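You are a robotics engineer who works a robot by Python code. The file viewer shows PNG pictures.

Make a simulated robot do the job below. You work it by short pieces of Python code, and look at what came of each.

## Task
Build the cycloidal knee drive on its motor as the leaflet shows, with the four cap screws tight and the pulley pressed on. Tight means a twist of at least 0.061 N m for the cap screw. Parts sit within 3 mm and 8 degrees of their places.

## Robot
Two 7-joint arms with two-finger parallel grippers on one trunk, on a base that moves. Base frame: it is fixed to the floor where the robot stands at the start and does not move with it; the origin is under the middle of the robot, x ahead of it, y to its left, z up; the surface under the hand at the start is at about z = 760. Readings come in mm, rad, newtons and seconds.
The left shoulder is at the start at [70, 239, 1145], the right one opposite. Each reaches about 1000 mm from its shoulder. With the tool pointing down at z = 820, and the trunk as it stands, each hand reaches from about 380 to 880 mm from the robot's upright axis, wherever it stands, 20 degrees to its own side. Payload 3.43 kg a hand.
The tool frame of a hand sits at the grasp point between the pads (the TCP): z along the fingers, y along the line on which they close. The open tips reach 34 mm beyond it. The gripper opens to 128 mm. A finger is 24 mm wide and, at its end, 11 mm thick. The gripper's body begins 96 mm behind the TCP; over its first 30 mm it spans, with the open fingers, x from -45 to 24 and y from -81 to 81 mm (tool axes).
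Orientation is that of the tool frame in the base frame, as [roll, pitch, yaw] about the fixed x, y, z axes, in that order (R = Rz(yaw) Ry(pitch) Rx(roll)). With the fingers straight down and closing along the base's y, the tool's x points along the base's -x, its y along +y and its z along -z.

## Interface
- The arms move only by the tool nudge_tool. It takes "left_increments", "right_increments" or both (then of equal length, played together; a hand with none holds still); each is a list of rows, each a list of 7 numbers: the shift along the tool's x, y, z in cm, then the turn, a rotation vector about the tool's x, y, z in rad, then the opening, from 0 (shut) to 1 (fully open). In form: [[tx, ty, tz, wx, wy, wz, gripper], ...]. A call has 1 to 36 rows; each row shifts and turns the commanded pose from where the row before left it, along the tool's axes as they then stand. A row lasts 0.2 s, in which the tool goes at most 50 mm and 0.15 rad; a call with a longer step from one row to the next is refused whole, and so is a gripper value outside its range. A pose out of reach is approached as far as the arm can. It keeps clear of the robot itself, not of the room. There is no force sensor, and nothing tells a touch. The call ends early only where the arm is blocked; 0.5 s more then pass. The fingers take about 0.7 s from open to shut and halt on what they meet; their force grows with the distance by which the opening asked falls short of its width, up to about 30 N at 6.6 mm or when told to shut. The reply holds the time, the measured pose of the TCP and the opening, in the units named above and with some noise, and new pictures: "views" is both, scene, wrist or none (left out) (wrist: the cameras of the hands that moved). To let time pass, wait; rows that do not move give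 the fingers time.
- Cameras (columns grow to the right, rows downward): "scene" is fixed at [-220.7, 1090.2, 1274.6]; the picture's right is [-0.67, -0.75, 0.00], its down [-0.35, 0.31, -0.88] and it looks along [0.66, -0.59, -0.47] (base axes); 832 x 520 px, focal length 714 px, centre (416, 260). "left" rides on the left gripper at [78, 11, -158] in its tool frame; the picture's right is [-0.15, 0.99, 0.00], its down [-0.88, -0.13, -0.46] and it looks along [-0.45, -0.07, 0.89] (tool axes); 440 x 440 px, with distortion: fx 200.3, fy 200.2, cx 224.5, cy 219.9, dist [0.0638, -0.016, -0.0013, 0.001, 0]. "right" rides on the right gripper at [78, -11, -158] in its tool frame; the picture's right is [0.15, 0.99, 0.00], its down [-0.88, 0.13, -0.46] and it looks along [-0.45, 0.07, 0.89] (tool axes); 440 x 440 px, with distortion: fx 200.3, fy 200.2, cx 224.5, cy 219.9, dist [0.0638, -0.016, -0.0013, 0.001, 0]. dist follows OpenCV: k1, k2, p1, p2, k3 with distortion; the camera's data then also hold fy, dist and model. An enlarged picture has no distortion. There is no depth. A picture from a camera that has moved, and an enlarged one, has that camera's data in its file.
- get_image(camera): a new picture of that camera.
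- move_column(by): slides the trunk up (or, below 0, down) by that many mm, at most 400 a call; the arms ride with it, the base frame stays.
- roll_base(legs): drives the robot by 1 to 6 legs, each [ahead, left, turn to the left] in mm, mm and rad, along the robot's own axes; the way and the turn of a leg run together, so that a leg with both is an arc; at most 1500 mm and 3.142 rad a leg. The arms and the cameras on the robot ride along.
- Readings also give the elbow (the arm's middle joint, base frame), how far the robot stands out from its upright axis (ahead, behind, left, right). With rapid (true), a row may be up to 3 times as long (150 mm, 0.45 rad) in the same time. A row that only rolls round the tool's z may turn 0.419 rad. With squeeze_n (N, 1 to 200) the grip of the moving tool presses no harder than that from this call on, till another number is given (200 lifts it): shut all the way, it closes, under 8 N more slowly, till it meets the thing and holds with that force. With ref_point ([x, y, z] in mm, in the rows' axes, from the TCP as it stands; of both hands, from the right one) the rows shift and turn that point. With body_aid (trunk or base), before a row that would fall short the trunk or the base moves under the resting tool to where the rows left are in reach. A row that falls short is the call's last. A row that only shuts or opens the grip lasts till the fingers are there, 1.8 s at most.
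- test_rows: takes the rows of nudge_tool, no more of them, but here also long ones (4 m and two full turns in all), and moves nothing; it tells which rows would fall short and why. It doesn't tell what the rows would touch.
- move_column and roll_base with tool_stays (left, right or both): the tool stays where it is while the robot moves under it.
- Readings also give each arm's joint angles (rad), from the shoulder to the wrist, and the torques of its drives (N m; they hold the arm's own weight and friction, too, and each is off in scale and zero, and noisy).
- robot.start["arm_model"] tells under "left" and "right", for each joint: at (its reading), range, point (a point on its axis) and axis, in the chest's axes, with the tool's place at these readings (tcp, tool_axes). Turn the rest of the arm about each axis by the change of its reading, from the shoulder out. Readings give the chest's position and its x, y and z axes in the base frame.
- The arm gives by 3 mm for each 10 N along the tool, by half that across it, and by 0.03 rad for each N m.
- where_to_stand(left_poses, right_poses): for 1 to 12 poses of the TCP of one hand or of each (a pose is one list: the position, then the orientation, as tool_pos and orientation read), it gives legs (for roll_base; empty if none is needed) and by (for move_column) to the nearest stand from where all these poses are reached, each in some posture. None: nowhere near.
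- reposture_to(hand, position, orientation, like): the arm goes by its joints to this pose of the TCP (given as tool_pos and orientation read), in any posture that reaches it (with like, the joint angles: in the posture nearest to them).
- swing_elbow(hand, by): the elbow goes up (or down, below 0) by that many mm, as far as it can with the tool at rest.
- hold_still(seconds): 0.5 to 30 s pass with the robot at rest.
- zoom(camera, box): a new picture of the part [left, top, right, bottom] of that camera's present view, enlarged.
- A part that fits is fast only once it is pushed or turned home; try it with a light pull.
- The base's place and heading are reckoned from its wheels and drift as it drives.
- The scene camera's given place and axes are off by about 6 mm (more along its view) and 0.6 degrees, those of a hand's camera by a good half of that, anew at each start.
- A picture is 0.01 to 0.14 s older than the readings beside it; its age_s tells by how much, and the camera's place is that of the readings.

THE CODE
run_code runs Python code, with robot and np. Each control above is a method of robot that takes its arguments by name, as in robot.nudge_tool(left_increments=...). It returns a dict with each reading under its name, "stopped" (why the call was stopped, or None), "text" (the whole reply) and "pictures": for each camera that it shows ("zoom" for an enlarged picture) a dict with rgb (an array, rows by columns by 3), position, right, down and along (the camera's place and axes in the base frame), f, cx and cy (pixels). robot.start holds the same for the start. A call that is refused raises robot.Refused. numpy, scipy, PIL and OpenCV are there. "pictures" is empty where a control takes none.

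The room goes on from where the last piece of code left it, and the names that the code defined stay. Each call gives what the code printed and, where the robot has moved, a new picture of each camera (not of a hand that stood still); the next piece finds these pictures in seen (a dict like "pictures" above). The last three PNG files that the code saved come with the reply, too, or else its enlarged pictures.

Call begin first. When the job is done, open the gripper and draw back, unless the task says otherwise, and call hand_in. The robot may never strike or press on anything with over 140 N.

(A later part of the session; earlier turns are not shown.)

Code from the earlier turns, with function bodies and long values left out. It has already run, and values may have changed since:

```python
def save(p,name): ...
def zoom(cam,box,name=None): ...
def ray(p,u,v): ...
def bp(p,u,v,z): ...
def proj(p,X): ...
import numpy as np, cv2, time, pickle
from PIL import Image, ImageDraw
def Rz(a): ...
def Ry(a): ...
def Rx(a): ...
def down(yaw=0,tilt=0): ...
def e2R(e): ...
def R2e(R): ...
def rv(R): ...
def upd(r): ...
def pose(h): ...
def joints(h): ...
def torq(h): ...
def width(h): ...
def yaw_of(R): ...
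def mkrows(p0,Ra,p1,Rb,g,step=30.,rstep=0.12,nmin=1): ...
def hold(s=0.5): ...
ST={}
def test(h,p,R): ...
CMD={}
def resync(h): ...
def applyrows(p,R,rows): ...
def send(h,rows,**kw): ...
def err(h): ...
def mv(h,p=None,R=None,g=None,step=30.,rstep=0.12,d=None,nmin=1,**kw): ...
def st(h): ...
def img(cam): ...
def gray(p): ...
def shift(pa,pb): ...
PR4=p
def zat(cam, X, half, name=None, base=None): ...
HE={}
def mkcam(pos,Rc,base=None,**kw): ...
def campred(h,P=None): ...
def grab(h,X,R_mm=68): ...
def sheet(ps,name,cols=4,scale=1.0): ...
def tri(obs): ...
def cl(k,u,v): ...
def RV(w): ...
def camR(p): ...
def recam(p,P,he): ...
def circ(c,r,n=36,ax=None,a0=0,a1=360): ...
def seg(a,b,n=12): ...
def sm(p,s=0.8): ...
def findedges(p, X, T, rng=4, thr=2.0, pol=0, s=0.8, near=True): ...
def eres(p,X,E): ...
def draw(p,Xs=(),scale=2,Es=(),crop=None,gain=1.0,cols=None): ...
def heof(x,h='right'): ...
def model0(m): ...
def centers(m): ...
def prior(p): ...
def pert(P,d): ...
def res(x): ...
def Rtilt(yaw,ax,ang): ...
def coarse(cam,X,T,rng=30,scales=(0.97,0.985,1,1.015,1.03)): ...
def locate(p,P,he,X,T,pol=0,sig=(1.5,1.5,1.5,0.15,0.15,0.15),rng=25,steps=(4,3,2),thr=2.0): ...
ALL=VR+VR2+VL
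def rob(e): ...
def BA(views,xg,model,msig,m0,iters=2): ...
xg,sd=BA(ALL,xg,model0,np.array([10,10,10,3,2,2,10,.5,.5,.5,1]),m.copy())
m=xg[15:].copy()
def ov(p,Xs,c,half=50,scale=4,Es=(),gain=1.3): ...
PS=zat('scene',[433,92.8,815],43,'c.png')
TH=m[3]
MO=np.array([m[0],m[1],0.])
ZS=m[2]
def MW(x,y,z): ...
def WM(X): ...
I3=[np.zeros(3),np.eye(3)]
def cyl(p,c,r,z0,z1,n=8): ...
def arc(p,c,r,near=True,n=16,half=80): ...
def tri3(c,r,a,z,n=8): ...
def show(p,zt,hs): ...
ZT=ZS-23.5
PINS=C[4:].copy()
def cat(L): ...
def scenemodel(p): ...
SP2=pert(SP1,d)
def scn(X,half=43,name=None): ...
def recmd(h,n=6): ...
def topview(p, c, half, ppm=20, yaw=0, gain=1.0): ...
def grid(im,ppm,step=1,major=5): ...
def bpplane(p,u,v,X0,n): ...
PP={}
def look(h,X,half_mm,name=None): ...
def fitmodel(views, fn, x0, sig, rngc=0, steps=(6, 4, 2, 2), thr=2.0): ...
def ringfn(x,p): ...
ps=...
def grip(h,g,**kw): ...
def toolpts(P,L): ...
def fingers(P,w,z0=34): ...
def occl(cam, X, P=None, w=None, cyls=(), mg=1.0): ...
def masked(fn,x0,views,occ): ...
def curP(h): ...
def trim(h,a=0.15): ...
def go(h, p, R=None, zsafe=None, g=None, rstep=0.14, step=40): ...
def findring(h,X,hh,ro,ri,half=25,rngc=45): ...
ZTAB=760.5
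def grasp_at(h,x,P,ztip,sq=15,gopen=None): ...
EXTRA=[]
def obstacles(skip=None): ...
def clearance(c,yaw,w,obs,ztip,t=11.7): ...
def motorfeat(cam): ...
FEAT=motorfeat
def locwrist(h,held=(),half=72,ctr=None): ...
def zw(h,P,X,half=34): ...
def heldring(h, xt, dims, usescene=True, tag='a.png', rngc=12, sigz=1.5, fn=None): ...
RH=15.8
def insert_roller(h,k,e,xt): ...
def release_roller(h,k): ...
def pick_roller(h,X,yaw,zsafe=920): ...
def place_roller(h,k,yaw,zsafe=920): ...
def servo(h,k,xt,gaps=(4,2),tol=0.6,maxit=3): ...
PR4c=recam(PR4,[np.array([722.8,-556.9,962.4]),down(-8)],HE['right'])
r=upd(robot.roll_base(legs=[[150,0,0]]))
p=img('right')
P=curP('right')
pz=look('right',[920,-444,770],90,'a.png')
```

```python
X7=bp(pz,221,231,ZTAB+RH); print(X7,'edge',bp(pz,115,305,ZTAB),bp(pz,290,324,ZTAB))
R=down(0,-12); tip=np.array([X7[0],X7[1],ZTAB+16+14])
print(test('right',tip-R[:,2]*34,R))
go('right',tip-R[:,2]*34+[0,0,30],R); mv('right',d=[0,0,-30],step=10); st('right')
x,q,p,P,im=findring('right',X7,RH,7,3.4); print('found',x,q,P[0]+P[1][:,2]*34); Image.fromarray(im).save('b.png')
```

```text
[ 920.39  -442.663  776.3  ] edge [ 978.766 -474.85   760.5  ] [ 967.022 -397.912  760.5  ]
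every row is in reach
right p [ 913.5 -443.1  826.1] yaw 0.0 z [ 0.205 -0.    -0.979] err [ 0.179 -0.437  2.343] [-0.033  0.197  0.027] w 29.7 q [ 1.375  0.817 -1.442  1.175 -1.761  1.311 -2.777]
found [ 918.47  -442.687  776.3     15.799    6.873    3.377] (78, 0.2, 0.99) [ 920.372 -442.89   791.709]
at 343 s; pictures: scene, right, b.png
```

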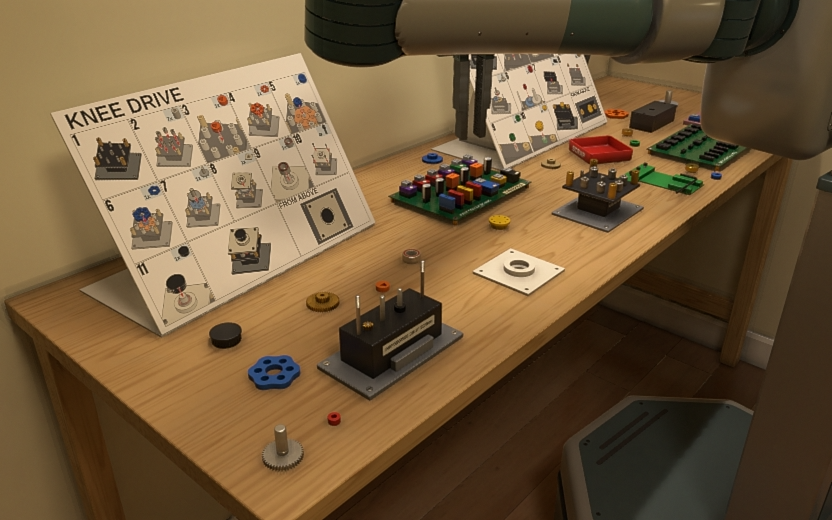

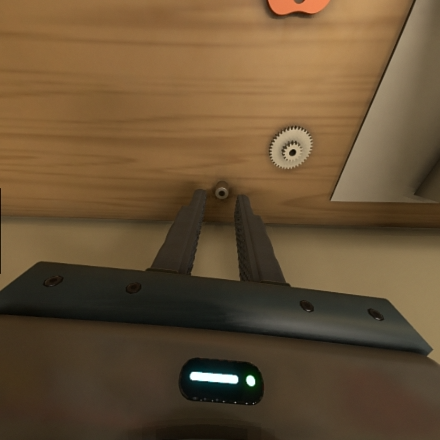

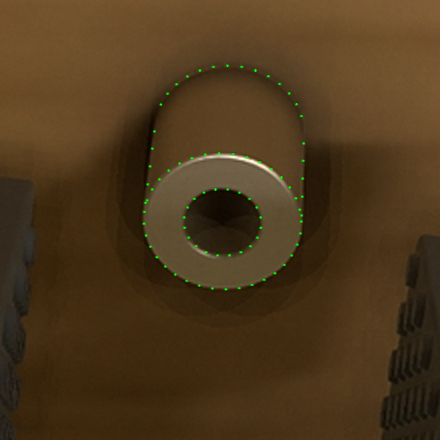

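```python
tipn=P[0]+P[1][:,2]*34
mv('right',d=[x[0]+1-tipn[0],x[1]-tipn[1],0]); mv('right',d=[0,0,ZTAB+7-tipn[2]],step=8); hold(0.5)
P1=curP('right'); grip('right',0.0,squeeze_n=15); hold(0.5); print(width('right'))
xt7=(x[:3]-P1[0])@P1[1]; print(xt7)
mv('right',d=[0,0,25],step=10); mv('right',d=[-30,0,100]); hold(0.5)
look('right',CMD['right'][0]+CMD['right'][1]@xt7,25,'a.png')
mv('right',[700,-450,950],down(-5,-12))
r=upd(robot.roll_base(legs=[[-150,0,0]])); print(r['robot x, y, heading'],r['stopped'])
for h in ('left','right'): resync(h)
recmd('right',6); recmd('left',6); st('right')
```

```text
13.4
[-1.195 -0.554 24.143]
[5.5, -3.2, -0.002] None
recmd [-0.117 -0.483  0.15  -0.149 -0.093  0.018]
recmd [ 0.65   1.3   -0.35   0.054  0.072  0.01 ]
right p [ 550.1 -445.4  950.8] yaw -4.9 z [ 0.207 -0.021 -0.978] err [0.317 0.283 0.25 ] [-0.024  0.05   0.004] w 13.4 q [ 1.518  1.286 -1.405  2.018 -1.691  1.538 -2.327]
at 361 s; pictures: scene, right, left, a.png
```

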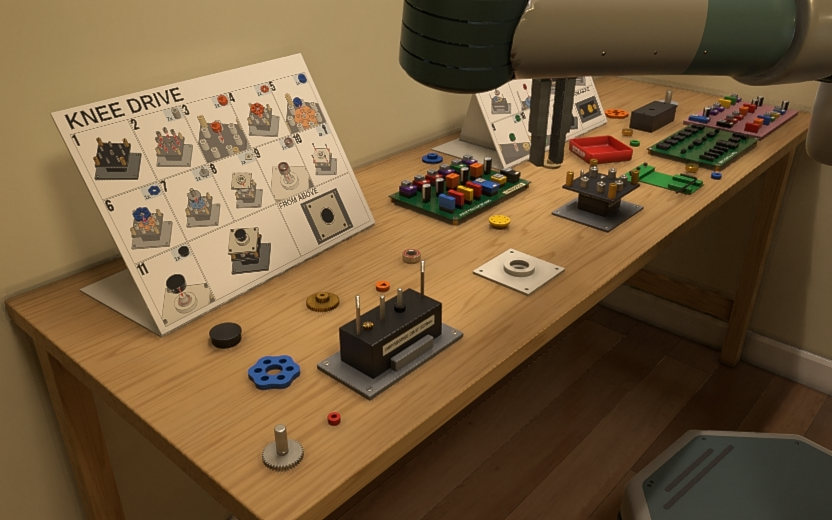

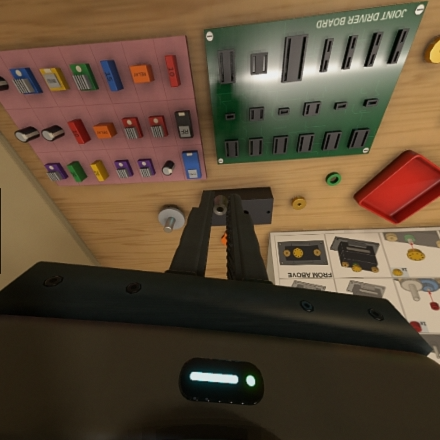

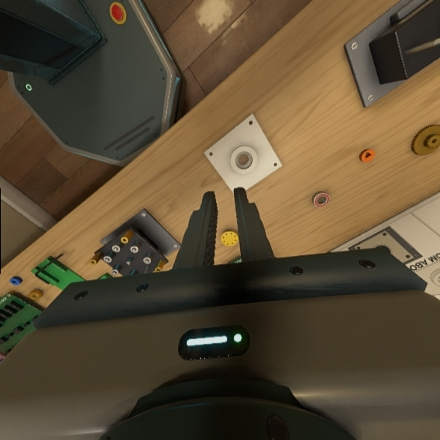

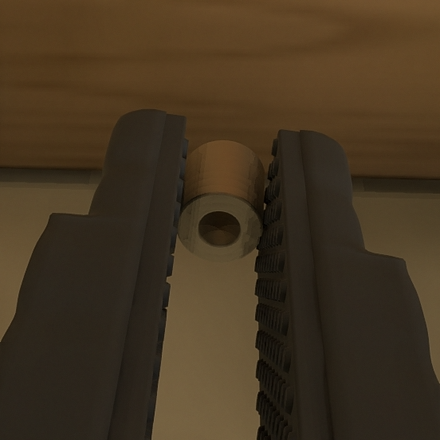

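```python
go('left',[400,480,960],down(-10))
go('right',[470,-100,940],down(-40,-12))
ds=[]
for dd in ([0,0,60],[15,0,45],[0,15,35],[0,0,30]):
    R=down(-70,-12); go('right',PINS[2]+[0,0,RH]-R@xt7+dd,R); hold(0.5)
    h='right'; p=grab(h,[MO[0],MO[1],ZS-3],80); P=prior(p); cam=recam(p,P,HE[h])
    X,T=FEAT(cam); k=~occl(cam,X,P,width(h),obstacles(),mg=1.5)
    d,E,q=locate(p,P,HE[h],X[k],T[k],sig=(5,5,2,.12,.12,.5),rng=35,steps=(3,2,2)); print(d,q); ds.append(d)
Image.fromarray(draw(recam(p,pert(P,d),HE[h]),[X[k]],2)).save('a.png')
```

```text
[-1.437 -0.197 -0.003 -0.042 -0.    -0.068] (219, 0.19, 0.97)
[-2.386 -1.26  -0.758 -0.008 -0.019 -0.063] (228, 0.21, 0.92)
[-1.205 -1.179  0.717  0.009 -0.008 -0.052] (205, 0.24, 0.93)
[-2.053 -0.812 -0.062  0.012  0.032 -0.099] (225, 0.26, 0.9)
at 375 s; pictures: scene, right, left, a.png
```

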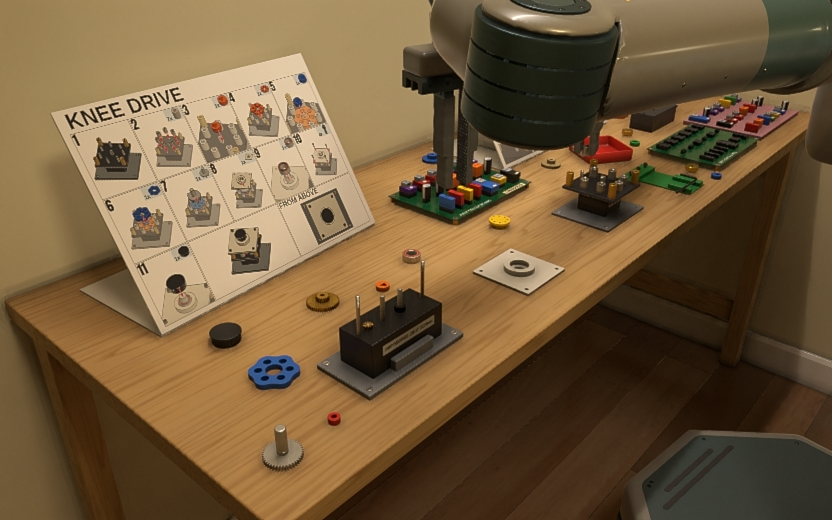

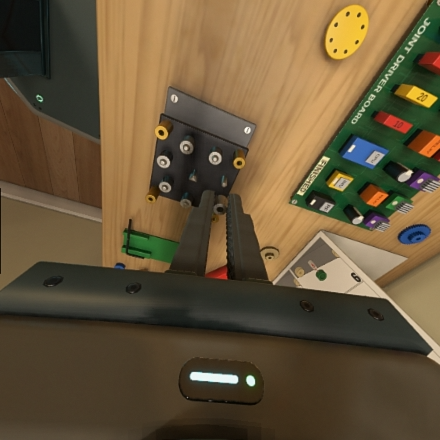

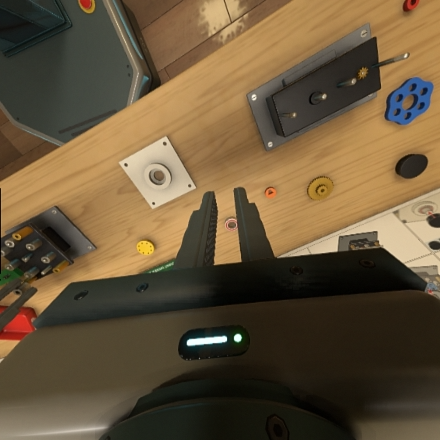

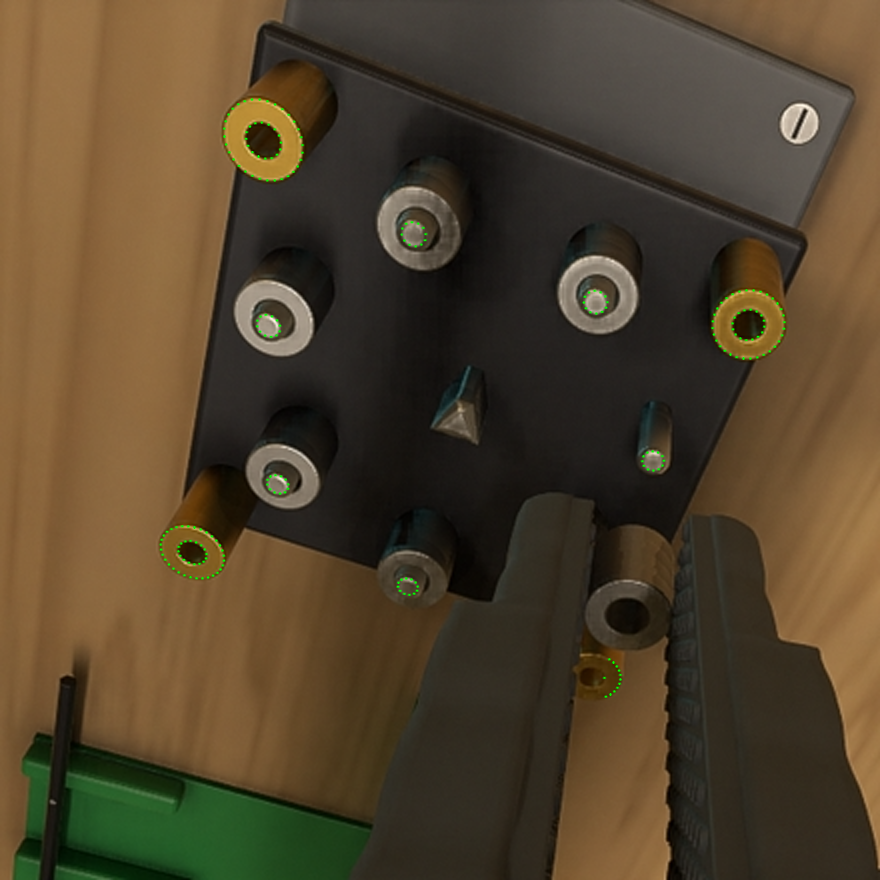

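```python
OFF=np.array([-1.8,-0.9,0.])
def pose(h):
    r=ST['r']; return np.array(r[h+'_tool_pos'],float)+OFF, e2R(r[h+'_orientation'])
for h in CMD: CMD[h][0]=CMD[h][0]+OFF
go('left',[500,420,1030],down(0))
h='right';k=2; R=down(-70,-12)
mv(h,PINS[2]+[0,0,RH+11]-R@xt7,step=8)
x,P,xt,q=heldring(h,xt7,[RH,6.9,3.45]); print('first',x[:3]-PINS[k]-[0,0,RH],xt,q)
e,xt=servo(h,k,xt)
```

```text
first [ 2.239 -2.373 10.338] [-3.727 -0.099 26.054] ((212, 0.26, 0.92), (116, 0.39, 0.88), array([ 1.052,  0.35 ,  0.495,  0.042,  0.011, -0.068]))
e [1.617 0.124 3.423] [-3.66  -0.087 25.911] ((214, 0.23, 0.95), (109, 0.36, 0.86))
e [-1.295  0.008  2.451] [-3.674 -0.09  25.941] ((224, 0.31, 0.93), (109, 0.33, 0.85))
e [-0.218 -0.208  1.64 ] [-3.637 -0.089 25.846] ((222, 0.28, 0.95), (108, 0.31, 0.84))
at 382 s; pictures: scene, right, left, a.png
```

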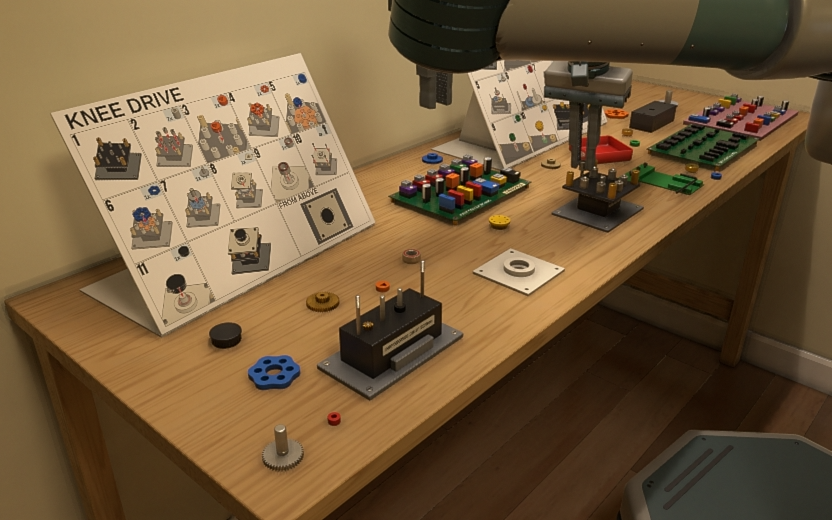

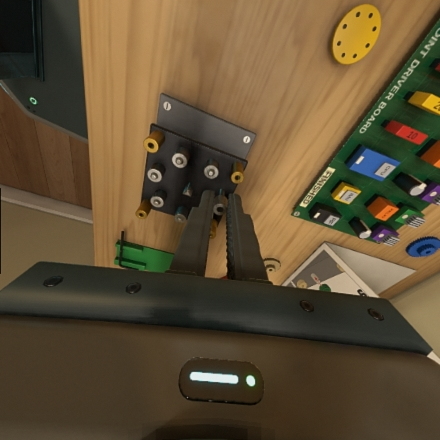

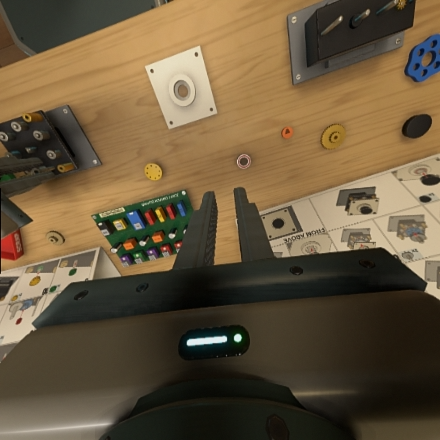

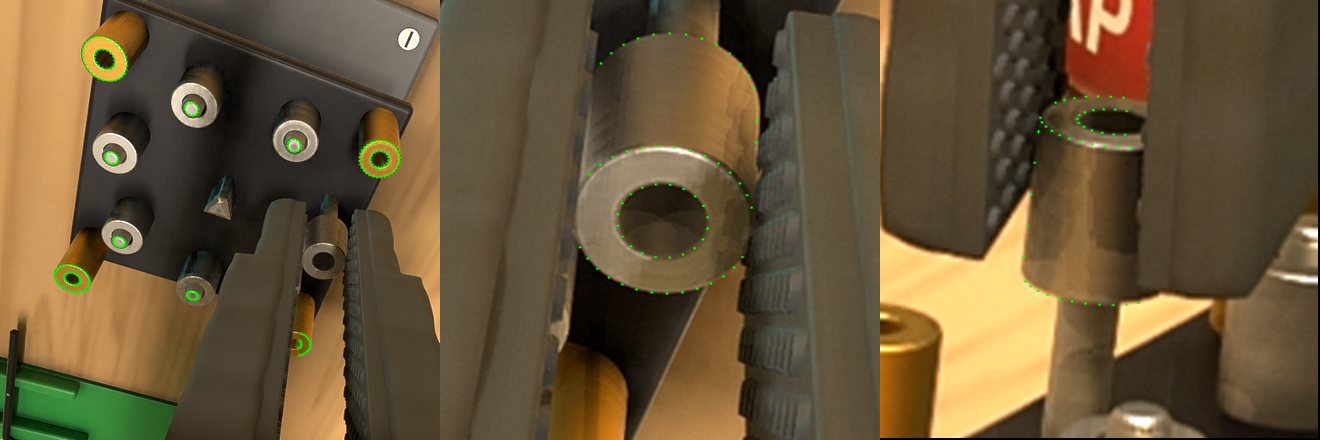

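```python
ok=insert_roller('right',2,e,xt); print(ok)
if ok:
    release_roller('right',2)
    go('right',[500,93,900],down(0),g=0.5); hold(0.5)
    P,pm,q,d=locwrist('right'); print(q,d); PROLL=pm
    Image.fromarray(topview(pm,[MO[0],MO[1],ZT+RH],55,8,TH,1.3)).save('b.png')
    scn([433,93,820],43,'c.png')
```

```text
in [ 0.219  0.04  -4.324] [-3.7   -0.119 25.998] ((221, 0.28, 0.96), (110, 0.34, 0.85))
down [ 0.142  0.284 -2.299] 0.5001855269300677 [-3.506 -0.01  25.678] ((230, 0.32, 0.93), (85, 0.54, 0.71))
True
(276, 0.16, 1.0) [ 1.191 -0.073  0.757 -0.01  -0.003 -0.218]
at 393 s; pictures: scene, right, a.png, b.png, c.png
```

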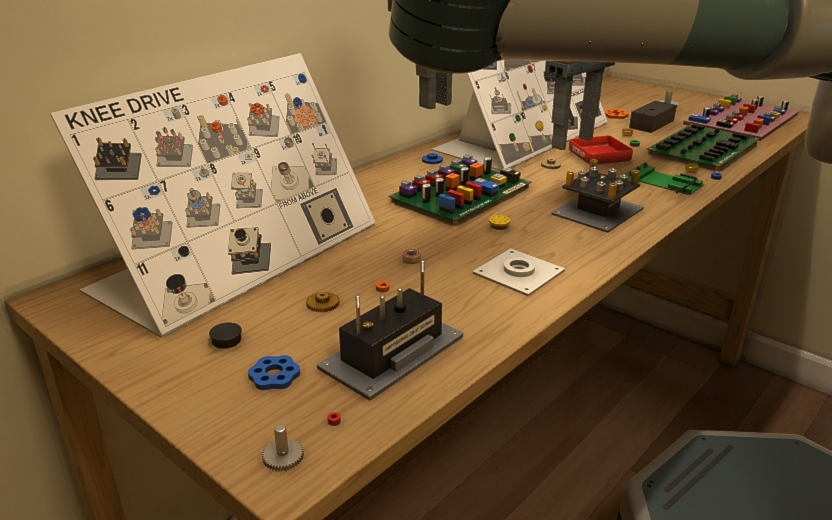

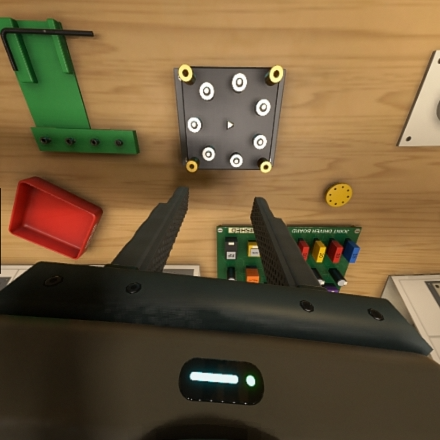

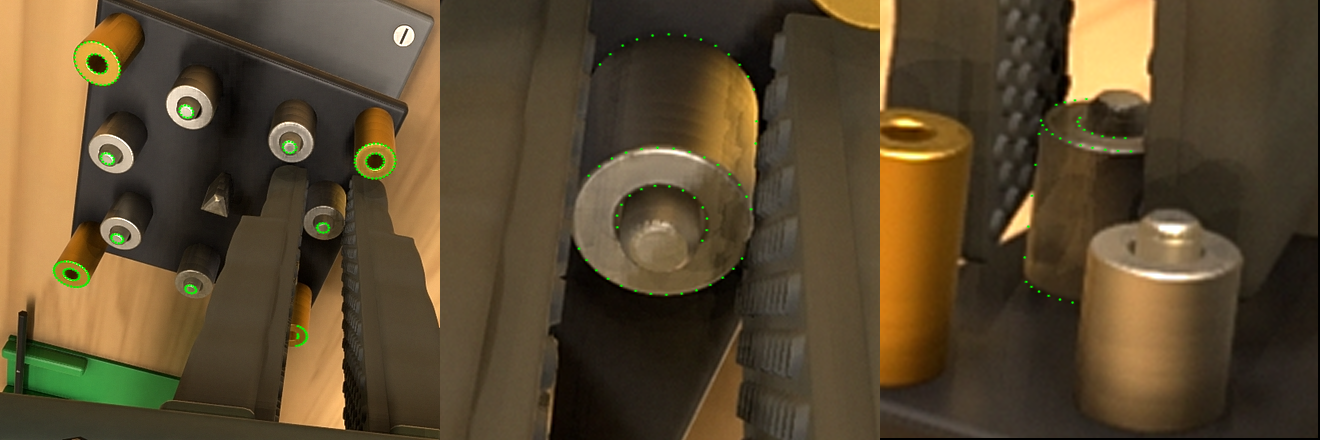

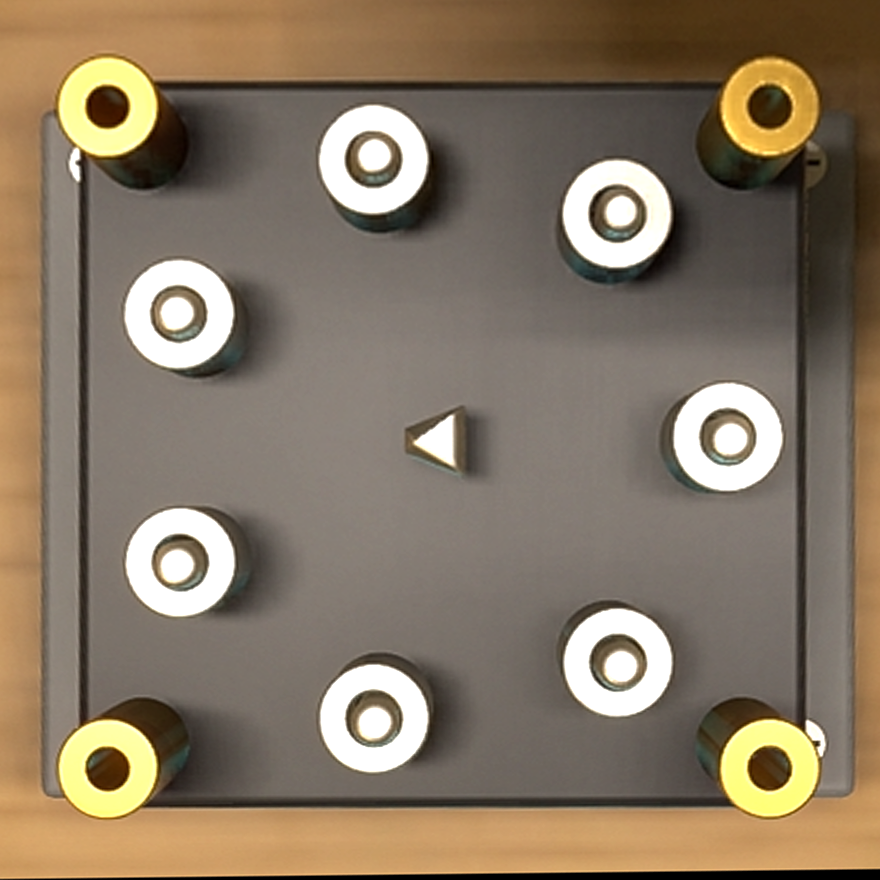

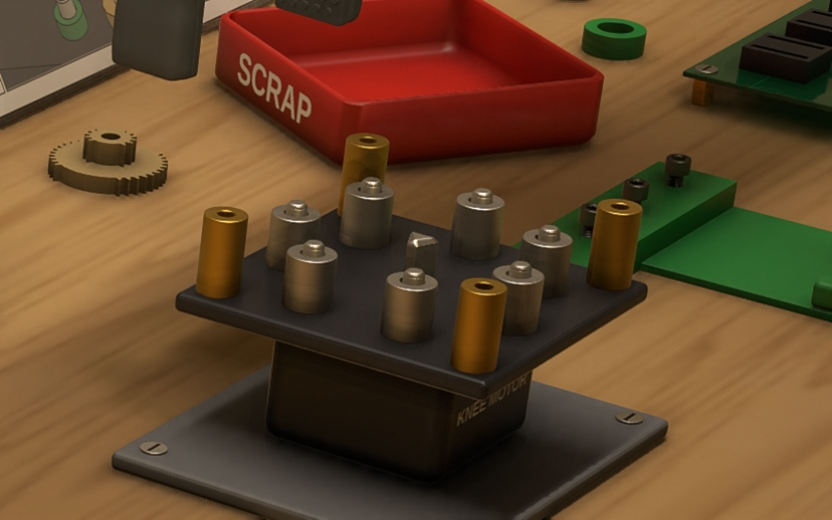

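```python
go('right',[480,-250,960],down(0))
lib8=r'''
def holepts(x):
    cx,cy,zt,a,e=x[0],x[1],x[2],x[5],x[6]; b,t,L=x[7:10]
    Q=np.array([[e-3.3,-b,0],[e-3.3+L,-t,0],[e-3.3+L,t,0],[e-3.3,b,0]])@Rz(a).T+[cx,cy,zt]
    return Q
def camfn(x,p):
    cx,cy,zt,h,ro=x[:5]; c=[cx,cy,zt]
    L=[circ(c,ro,48),cyl(p,c,ro,zt-h,zt,4),arc(p,[cx,cy,zt-h],ro,True,18,70)]
    Q=holepts(x)
    for i,n in enumerate((10,3,10,12)):
        a,b=Q[i],Q[(i+1)%4]; d=(b-a)/np.linalg.norm(b-a)*0.6; L.append(seg(a+d,b-d,n))
    return cat(L)
def findcam(h,X,a,e,hh=7.7):
    hold(0.5); p=look(h,X,25); P=prior(p); w=width(h)
    x0=np.array([X[0],X[1],ZTAB+hh,hh,10,a,e,4.9,1.7,8.2]); sig=[10,10,.01,.3,.15,10,.3,.2,.2,.2]
    f=masked(camfn,x0,[p],lambda c,Y: occl(c,Y,P,w))
    x,q,Es=fitmodel([p],f,x0,sig,rngc=45,steps=(6,4,3,2))
    return x,q,p,P,ov(p,[f(x,p)[0]],x[:3],110,3)
'''
open('lib8.py','w').write(lib8); exec(lib8)
go('left',[473.5,544.5,ZTAB+8+12+34],down(36),zsafe=930,g=34/128)
x,q,p,P,im=findcam('left',[473.5,544.5,768],190.3,2.0); print(x,q,P[0]); Image.fromarray(im).save('a.png'); st('left')
for y in range(-100,1,10): print(y,round(clearance(MW(0,-2,0),y,24,obstacles(),813),1),end='; ')
```

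```text
[470.896 542.491 768.2     7.729   9.921 190.628   1.987   5.062   1.683   8.363] (109, 0.16, 0.98) [473.6  544.55 814.1 ]
left p [473.7 544.6 813.7] yaw 36.0 z [ 0.001 -0.005 -1.   ] err [ 0.2  0.1 -0.8] [-0.28  -0.062 -0.041] w 33.7 q [ 1.403  1.431 -1.642  1.869  1.477 -1.344  1.075]
-100 2.2; -90 1.2; -80 1.8; -70 1.4; -60 3.1; -50 4.0; -40 2.9; -30 2.2; -20 0.4; -10 1.7; 0 3.0;
at 402 s; pictures: scene, right, left, a.png
```

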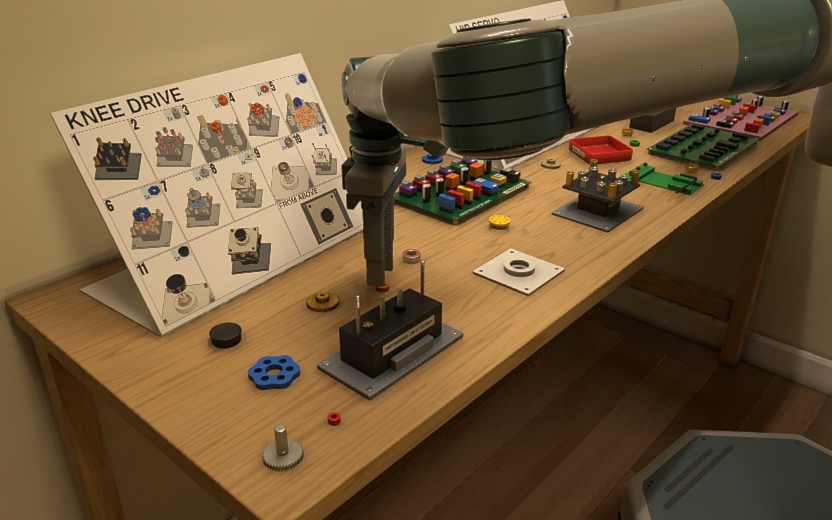

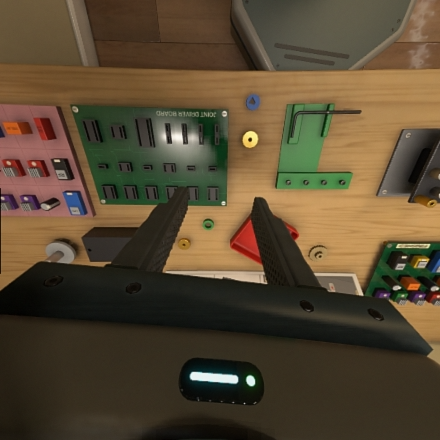

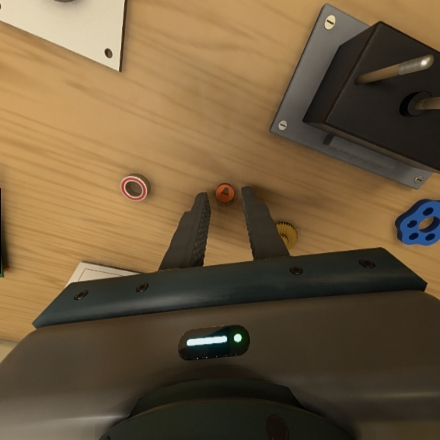

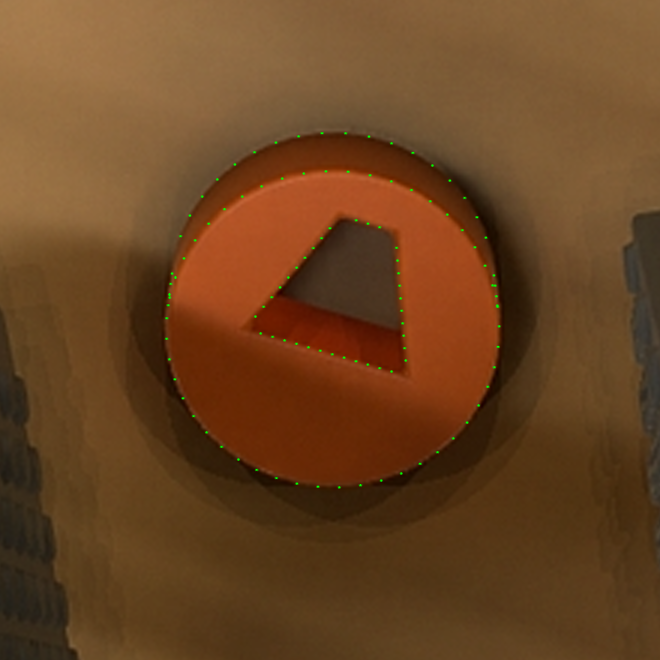

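```python
CAMX=x.copy()
mv('left',d=[x[0]-P[0][0],x[1]-P[0][1],0],R=down(41),g=28/128)
mv('left',d=[0,0,ZTAB+4+34-P[0][2]],step=8)
x,q,p,P,im=findcam('left',x,190.5,2.0); print(x,q,P[0]); 
ps=scn([472,543,770],43)
sheet([im,ov(ps,[fingers(P,width('left'))],[472,543,770],110,3,gain=1.8)],'a.png')
```

```text
Traceback (most recent call last):
  File "code48", line 5, in <module>
    x,q,p,P,im=findcam('left',x,190.5,2.0); print(x,q,P[0]);
               ~~~~~~~^^^^^^^^^^^^^^^^^^^^
  File "code26", line 15, in look
    q=grab(h,X,half_mm); q=recam(q,prior(q),HE[h])
  File "code15", line 5, in grab
    c=campred(h); D=(np.array(X)-c['position'])@c['along']
                     ~~~~~~~~~~~^~~~~~~~~~~~~~
ValueError: operands could not be broadcast together with shapes (10,) (3,)
at 404 s; pictures: scene, left
```

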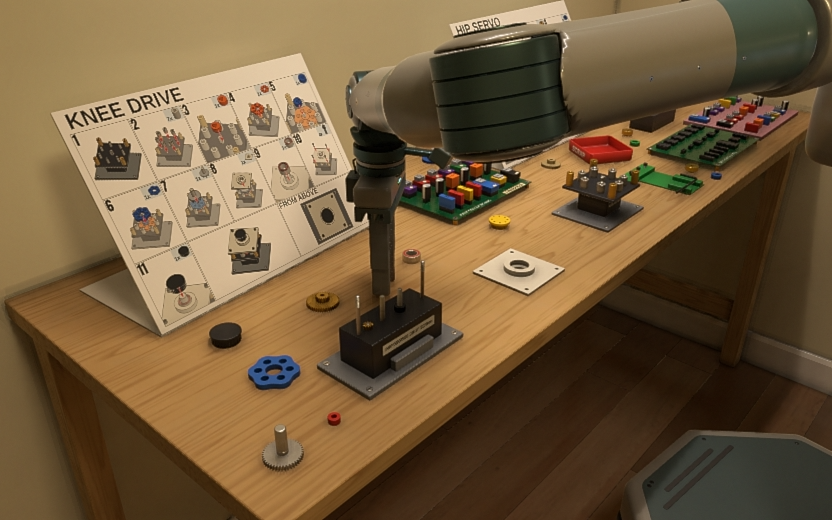

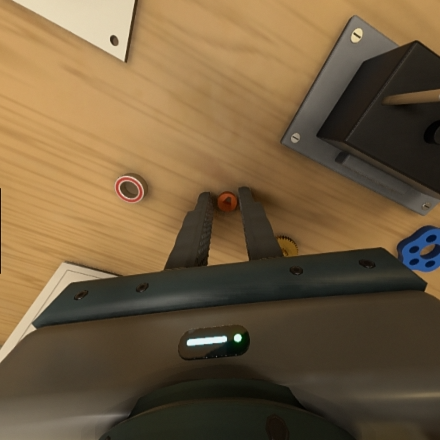

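```python
x,q,p,P,im=findcam('left',x[:3],190.5,2.0); print(x,q,P[0]); 
ps=scn([472,543,770],43)
sheet([im,ov(ps,[fingers(P,width('left'))],[472,543,770],110,3,gain=1.8)],'a.png')
```

```text
[470.637 544.374 768.2     7.644   9.956 193.128   2.071   4.923   1.575   8.28 ] (106, 0.24, 0.95) [470.848 542.37  798.1  ]
at 405 s; pictures: scene, a.png
```

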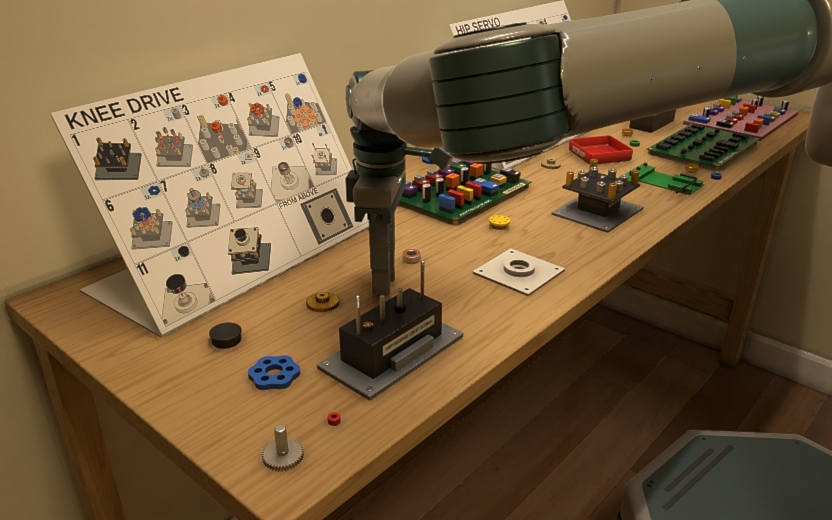

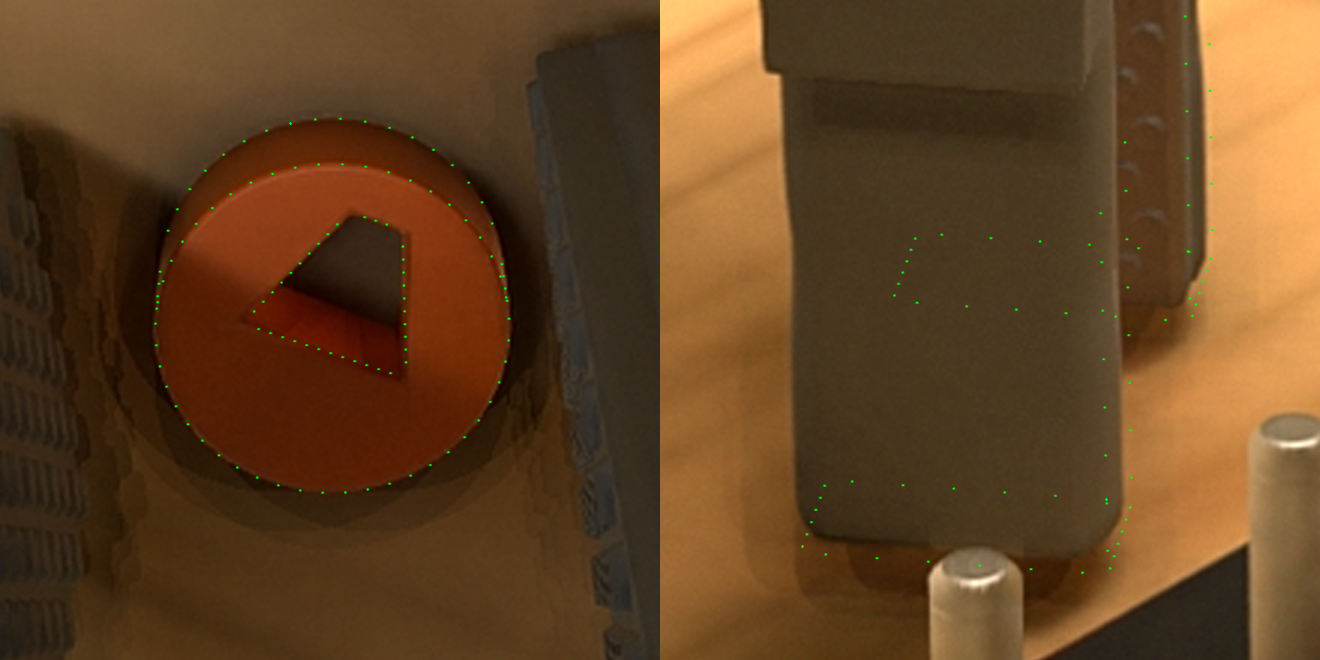

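```python
mv('left',d=[x[0]-P[0][0],x[1]-P[0][1],-2.5]); grip('left',0.0,squeeze_n=15); hold(0.5); print(width('left'))
mv('left',d=[0,0,20],step=10)
CH=7.7
def heldcam(h,xt,da,e,tag='a.png',rngc=10,usescene=True):
    hold(0.5); P0=curP(h); c=P0[0]+P0[1]@xt
    P,pm,q,d=locwrist(h,[(c,12,c[2]-CH,c[2])]); c=P[0]+P[1]@xt; w=width(h); yw=yaw_of(P[1])
    views=[zw(h,P,c)]
    if usescene: views.append(scn(c-[0,0,12]))
    x0=np.r_[c,CH,9.95,yw+da,e,5.0,1.68,8.3]; sig=[3,3,1.5 if usescene else .05,.01,.01,5,.03,.03,.03,.03]
    obs=obstacles()+EXTRA
    f=masked(camfn,x0,views,lambda cam,Y: occl(cam,Y,P,w+0.7,obs,mg=0.4))
    x,q2,Es=fitmodel(views,f,x0,sig,steps=(rngc,5,3,2))
    ims=[draw(pm,[pm['X']],1,gain=1.4)]+[ov(v,[f(x,v)[0]],x[:3]-[0,0,6 if i else 0],110 if i==0 else 73,2 if i==0 else 3,gain=1.7) for i,v in enumerate(views)]
    if tag: sheet(ims,tag)
    hc=x[:3]+Rz(x[5])@[x[6],0,0]-[0,0,CH]
    return x,P,(x[:3]-P[0])@P[1],x[5]-yw,hc-[MO[0],MO[1],ZSH],(q,q2)
ZSH=ZT+16
xt=np.array([0,0,34+2-CH]); da=191-41
tc=MW(0,-2,0)
go('left',[tc[0],tc[1],ZSH+12+CH+xt[2]],down(TH+90-da),zsafe=930)
x,P,xt,da,e,q=heldcam('left',xt,da,2.0); print(x,xt,da,e,q)
```

```text
19.0
[431.868  91.071 848.15    7.698   9.945  96.82    1.978   4.994   1.657   8.294] [ 0.486  0.114 28.581] 149.6726838228132 [-1.362  0.263 12.488] ((195, 0.21, 0.91), (173, 0.35, 0.87))
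at 413 s; pictures: scene, left, a.png
```

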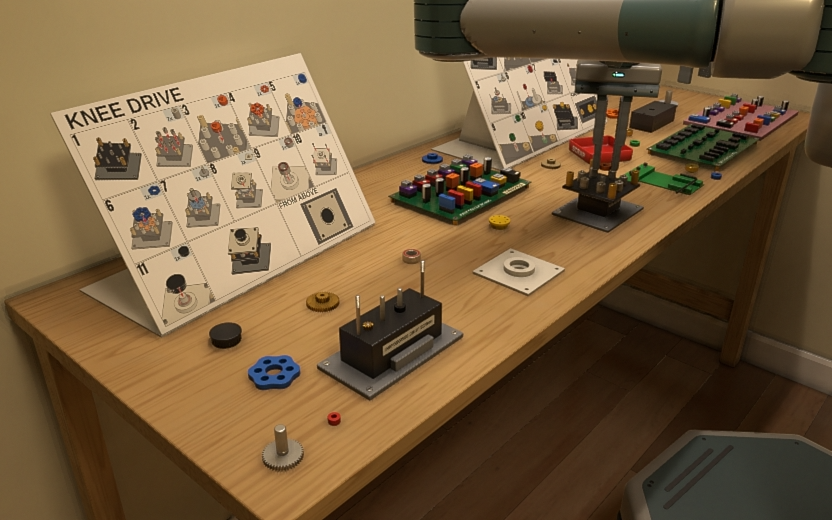

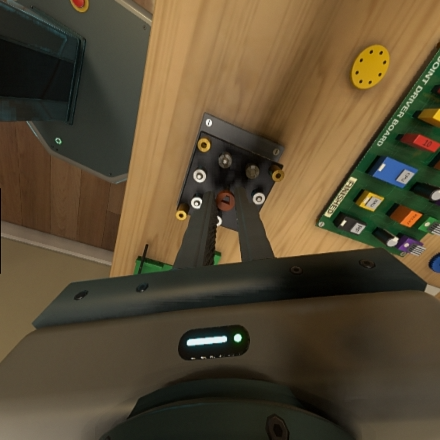

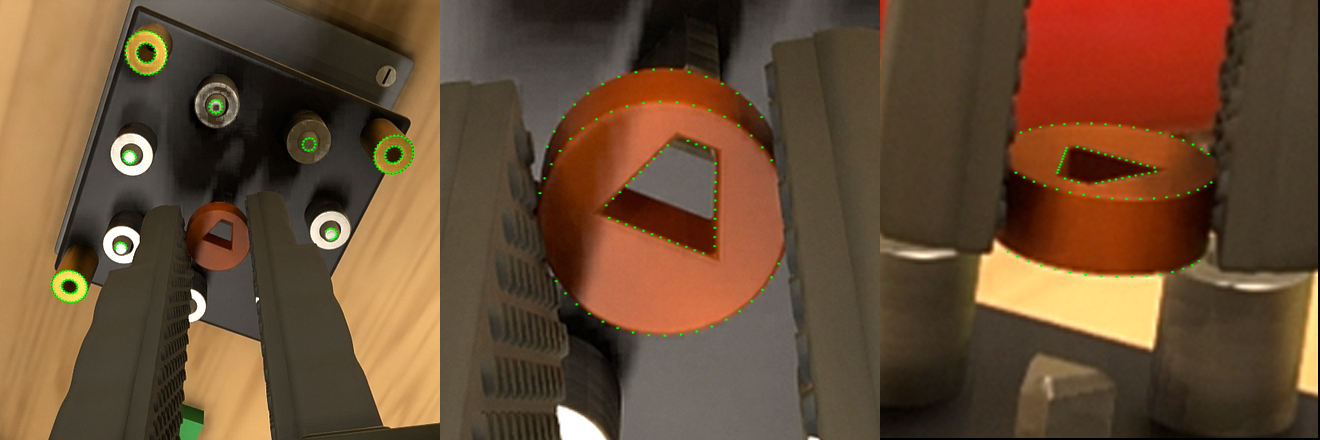

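```python
PXO=0.5
X,T,pol=model0(m)
for p in ALL: p['E']=findedges(p['loc'],X,T,2,2.0)
xg2,sd=BA(ALL,xg,model0,np.array([10,10,10,3,.01,.01,10,.5,.5,.5,.001]),np.r_[m[:4],40,36,m[6:10],0],iters=2)
print(xg2[:6],xg2[6:12],xg2[12:15]); print(xg2[15:]); print(m)
HE['right']=heof(xg2[:6],'right'); HE['left']=heof(xg2[6:12],'left'); m=xg2[15:].copy()
TH=m[3]; MO=np.array([m[0],m[1],0.]); ZS=m[2]; ZT=ZS-23.5; C=centers(m); PINS=C[4:].copy(); SO=C[:4].copy(); ZSH=ZT+16
ps=recam(PS,SP2,I3); X,T=scenemodel(ps)
d,E,q=locate(PS,SP2,I3,X,T,sig=(3,3,3,.2,.2,.2),rng=0,steps=(3,2,2)); print(d,q); SP2=pert(SP2,d); ps=recam(PS,SP2,I3)
e=((proj(ps,X)-E['uv'])*E['n']).sum(1); o=0
for c in SO:
    print('SO',np.median(e[o:o+8]).round(2),np.median(e[o+8:o+16]).round(2),'hole',np.median(e[o+16:o+28]).round(2),'far',np.median(e[o+28:o+38]).round(2)); o+=38
for c in PINS:
    print('pin',np.median(e[o:o+6]).round(2),np.median(e[o+6:o+12]).round(2)); o+=12
x,P,xt,da,e,q=heldcam('left',xt,da,2.0); print(x,xt,da,e,q)
```

```text
[-1.01   3.753  3.119 -0.003  0.011  0.473] [-0.794 -0.398 -4.872  0.211  0.069 -0.182] [-0.052  0.338  0.816]
[432.993  92.774 835.4     7.318  40.002  35.997 830.503   5.887   2.632   1.964  -0.   ]
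[432.995  92.771 835.463   7.293  39.947  35.942 830.562   5.88    2.628   1.96   -0.008]
[-1.101  0.432 -0.033 -0.014 -0.015  0.039] (236, 0.33, 0.84)
SO 0.76 -0.62 hole 0.75 far 0.18
SO 0.84 -1.09 hole 0.54 far -0.22
SO 0.51 -0.69 hole 0.76 far -0.21
SO 0.25 -0.45 hole 0.61 far 0.2
pin -0.33 0.37
pin 0.18 -1.37
pin -0.33 0.41
pin 0.06 0.19
pin -0.02 -0.15
pin 0.32 -0.02
pin 0.01 0.1
[431.868  91.201 848.417   7.698   9.946  96.608   1.979   5.001   1.667   8.298] [ 0.643  0.1   28.336] 149.46125223620984 [-1.353  0.392 12.817] ((192, 0.22, 0.91), (174, 0.33, 0.91))
at 414 s; pictures: scene, a.png
```

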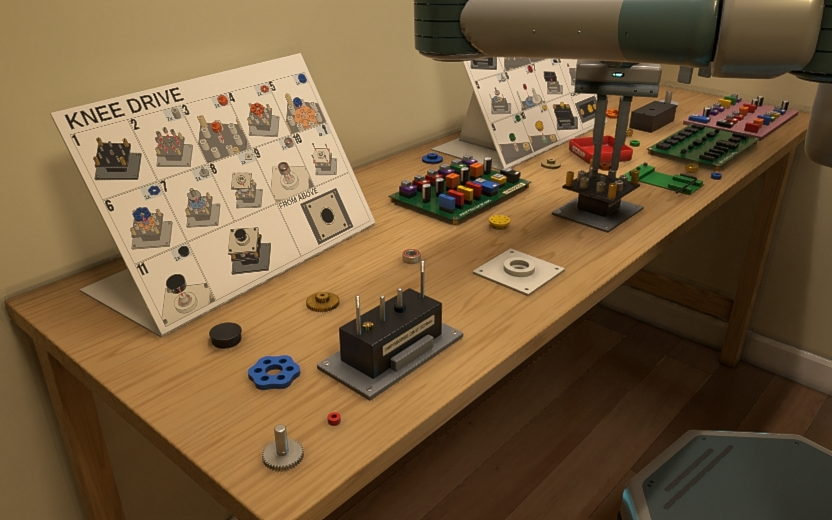

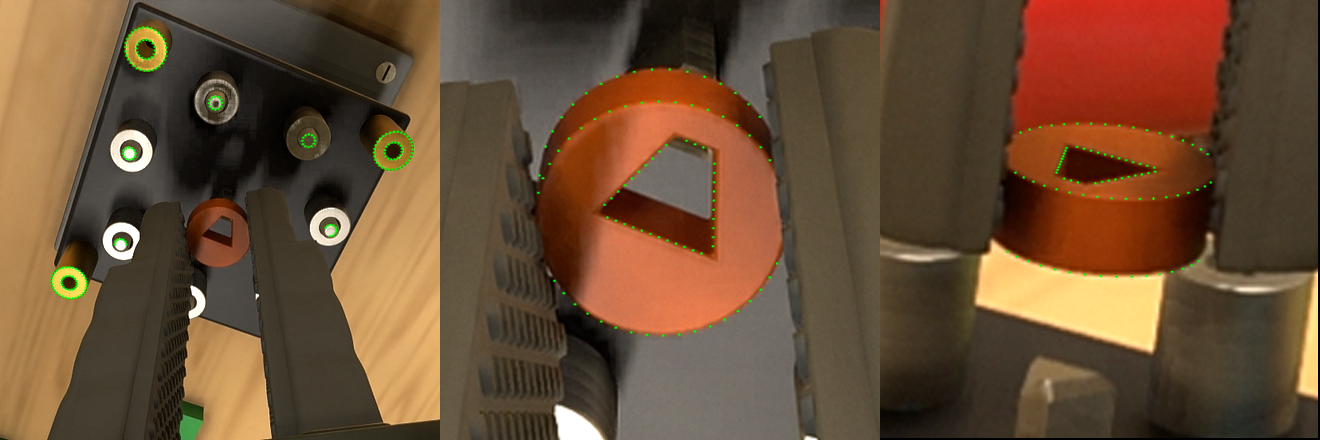

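```python
def align(h,meas,gaps=(4,2),tol=0.45,maxit=5,gain=0.6):
    # meas() -> (e[3], yaw error)
    e,ea=meas()
    for g in gaps:
        mv(h,d=[-e[0],-e[1],g-e[2]],R=Rz(-ea)@CMD[h][1],step=6)
        e,ea=meas(); print('e',e,round(ea,2))
    for i in range(maxit):
        if np.hypot(e[0],e[1])<tol: break
        mv(h,d=[-e[0]*gain,-e[1]*gain,np.clip(gaps[-1]-e[2],-0.5,0.5)*0.5],R=Rz(-ea*0.7)@CMD[h][1])
        e,ea=meas(); print('e',e,round(ea,2))
    return e,ea
HC=dict(xt=xt,da=da,e=2.0,h='left')
def mcam():
    x,P,HC['xt'],HC['da'],e,q=heldcam(HC['h'],HC['xt'],HC['da'],HC['e'],rngc=6); HC['x']=x; HC['q']=q
    return e,x[5]-(TH+90)
e,ea=align('left',mcam); print(HC)
```

```text
e [ 0.437 -0.474  3.644] 0.19
e [ 0.624 -0.311  1.899] 0.38
e [0.095 0.564 2.136] 0.4
e [0.323 0.671 1.36 ] -0.34
e [-0.158  0.058  2.631] -0.19
{'xt': array([ 0.681,  0.055, 28.321]), 'da': np.float64(149.96283577253428), 'e': 2.0, 'h': 'left', 'x': array([433.08 ,  90.867, 838.231,   7.699,   9.946,  97.128,   1.98 ,   4.997,   1.677,   8.304]), 'q': ((188, 0.23, 0.9), (173, 0.37, 0.92))}
at 419 s; pictures: scene, left, a.png
```

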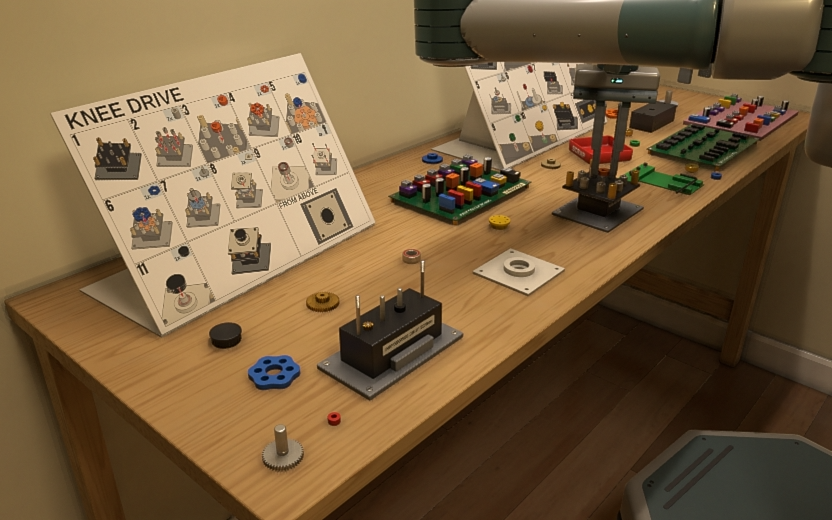

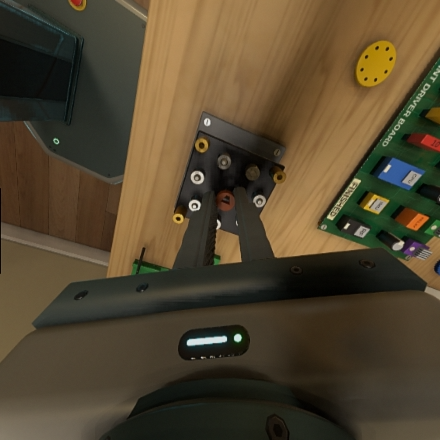

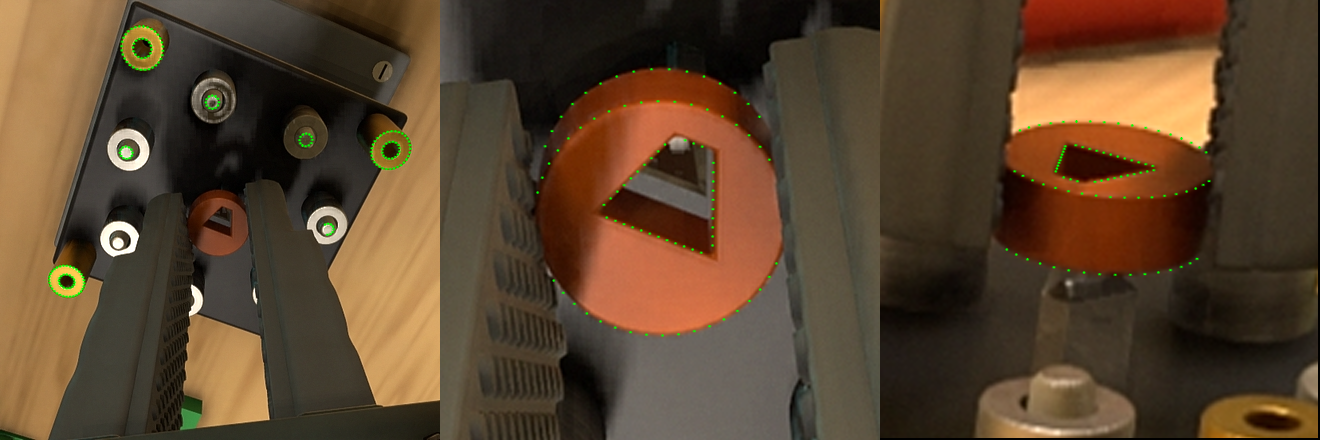

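```python
mv('left',d=[-e[0]*.5,-e[1]*.5,-e[2]-5],step=1.5); e,ea=mcam(); print(e,ea,HC['xt'])
if e[2]<-2.8 and np.hypot(e[0],e[1])<1:
    mv('left',d=[-e[0]*.5,-e[1]*.5,-16-e[2]+0.3],step=2); e,ea=mcam(); print(e,ea,HC['xt'],HC['q'])
st('left')
```

```text
[-0.164 -0.53  -4.812] -0.6887304059869876 [ 0.672  0.072 28.317]
[  0.024  -0.554 -15.453] -1.9793455434014504 [ 0.703  0.14  28.313] ((186, 0.24, 0.95), (148, 0.34, 0.84))
left p [434.7  89.7 848.5] yaw -52.7 z [-0.003  0.004 -1.   ] err [ 0.949 -0.84   1.299] [ 0.207  0.201 -0.346] w 19.0 q [ 1.466  0.524 -1.639  2.264  1.424 -1.538  0.822]
at 423 s; pictures: scene, left, a.png
```

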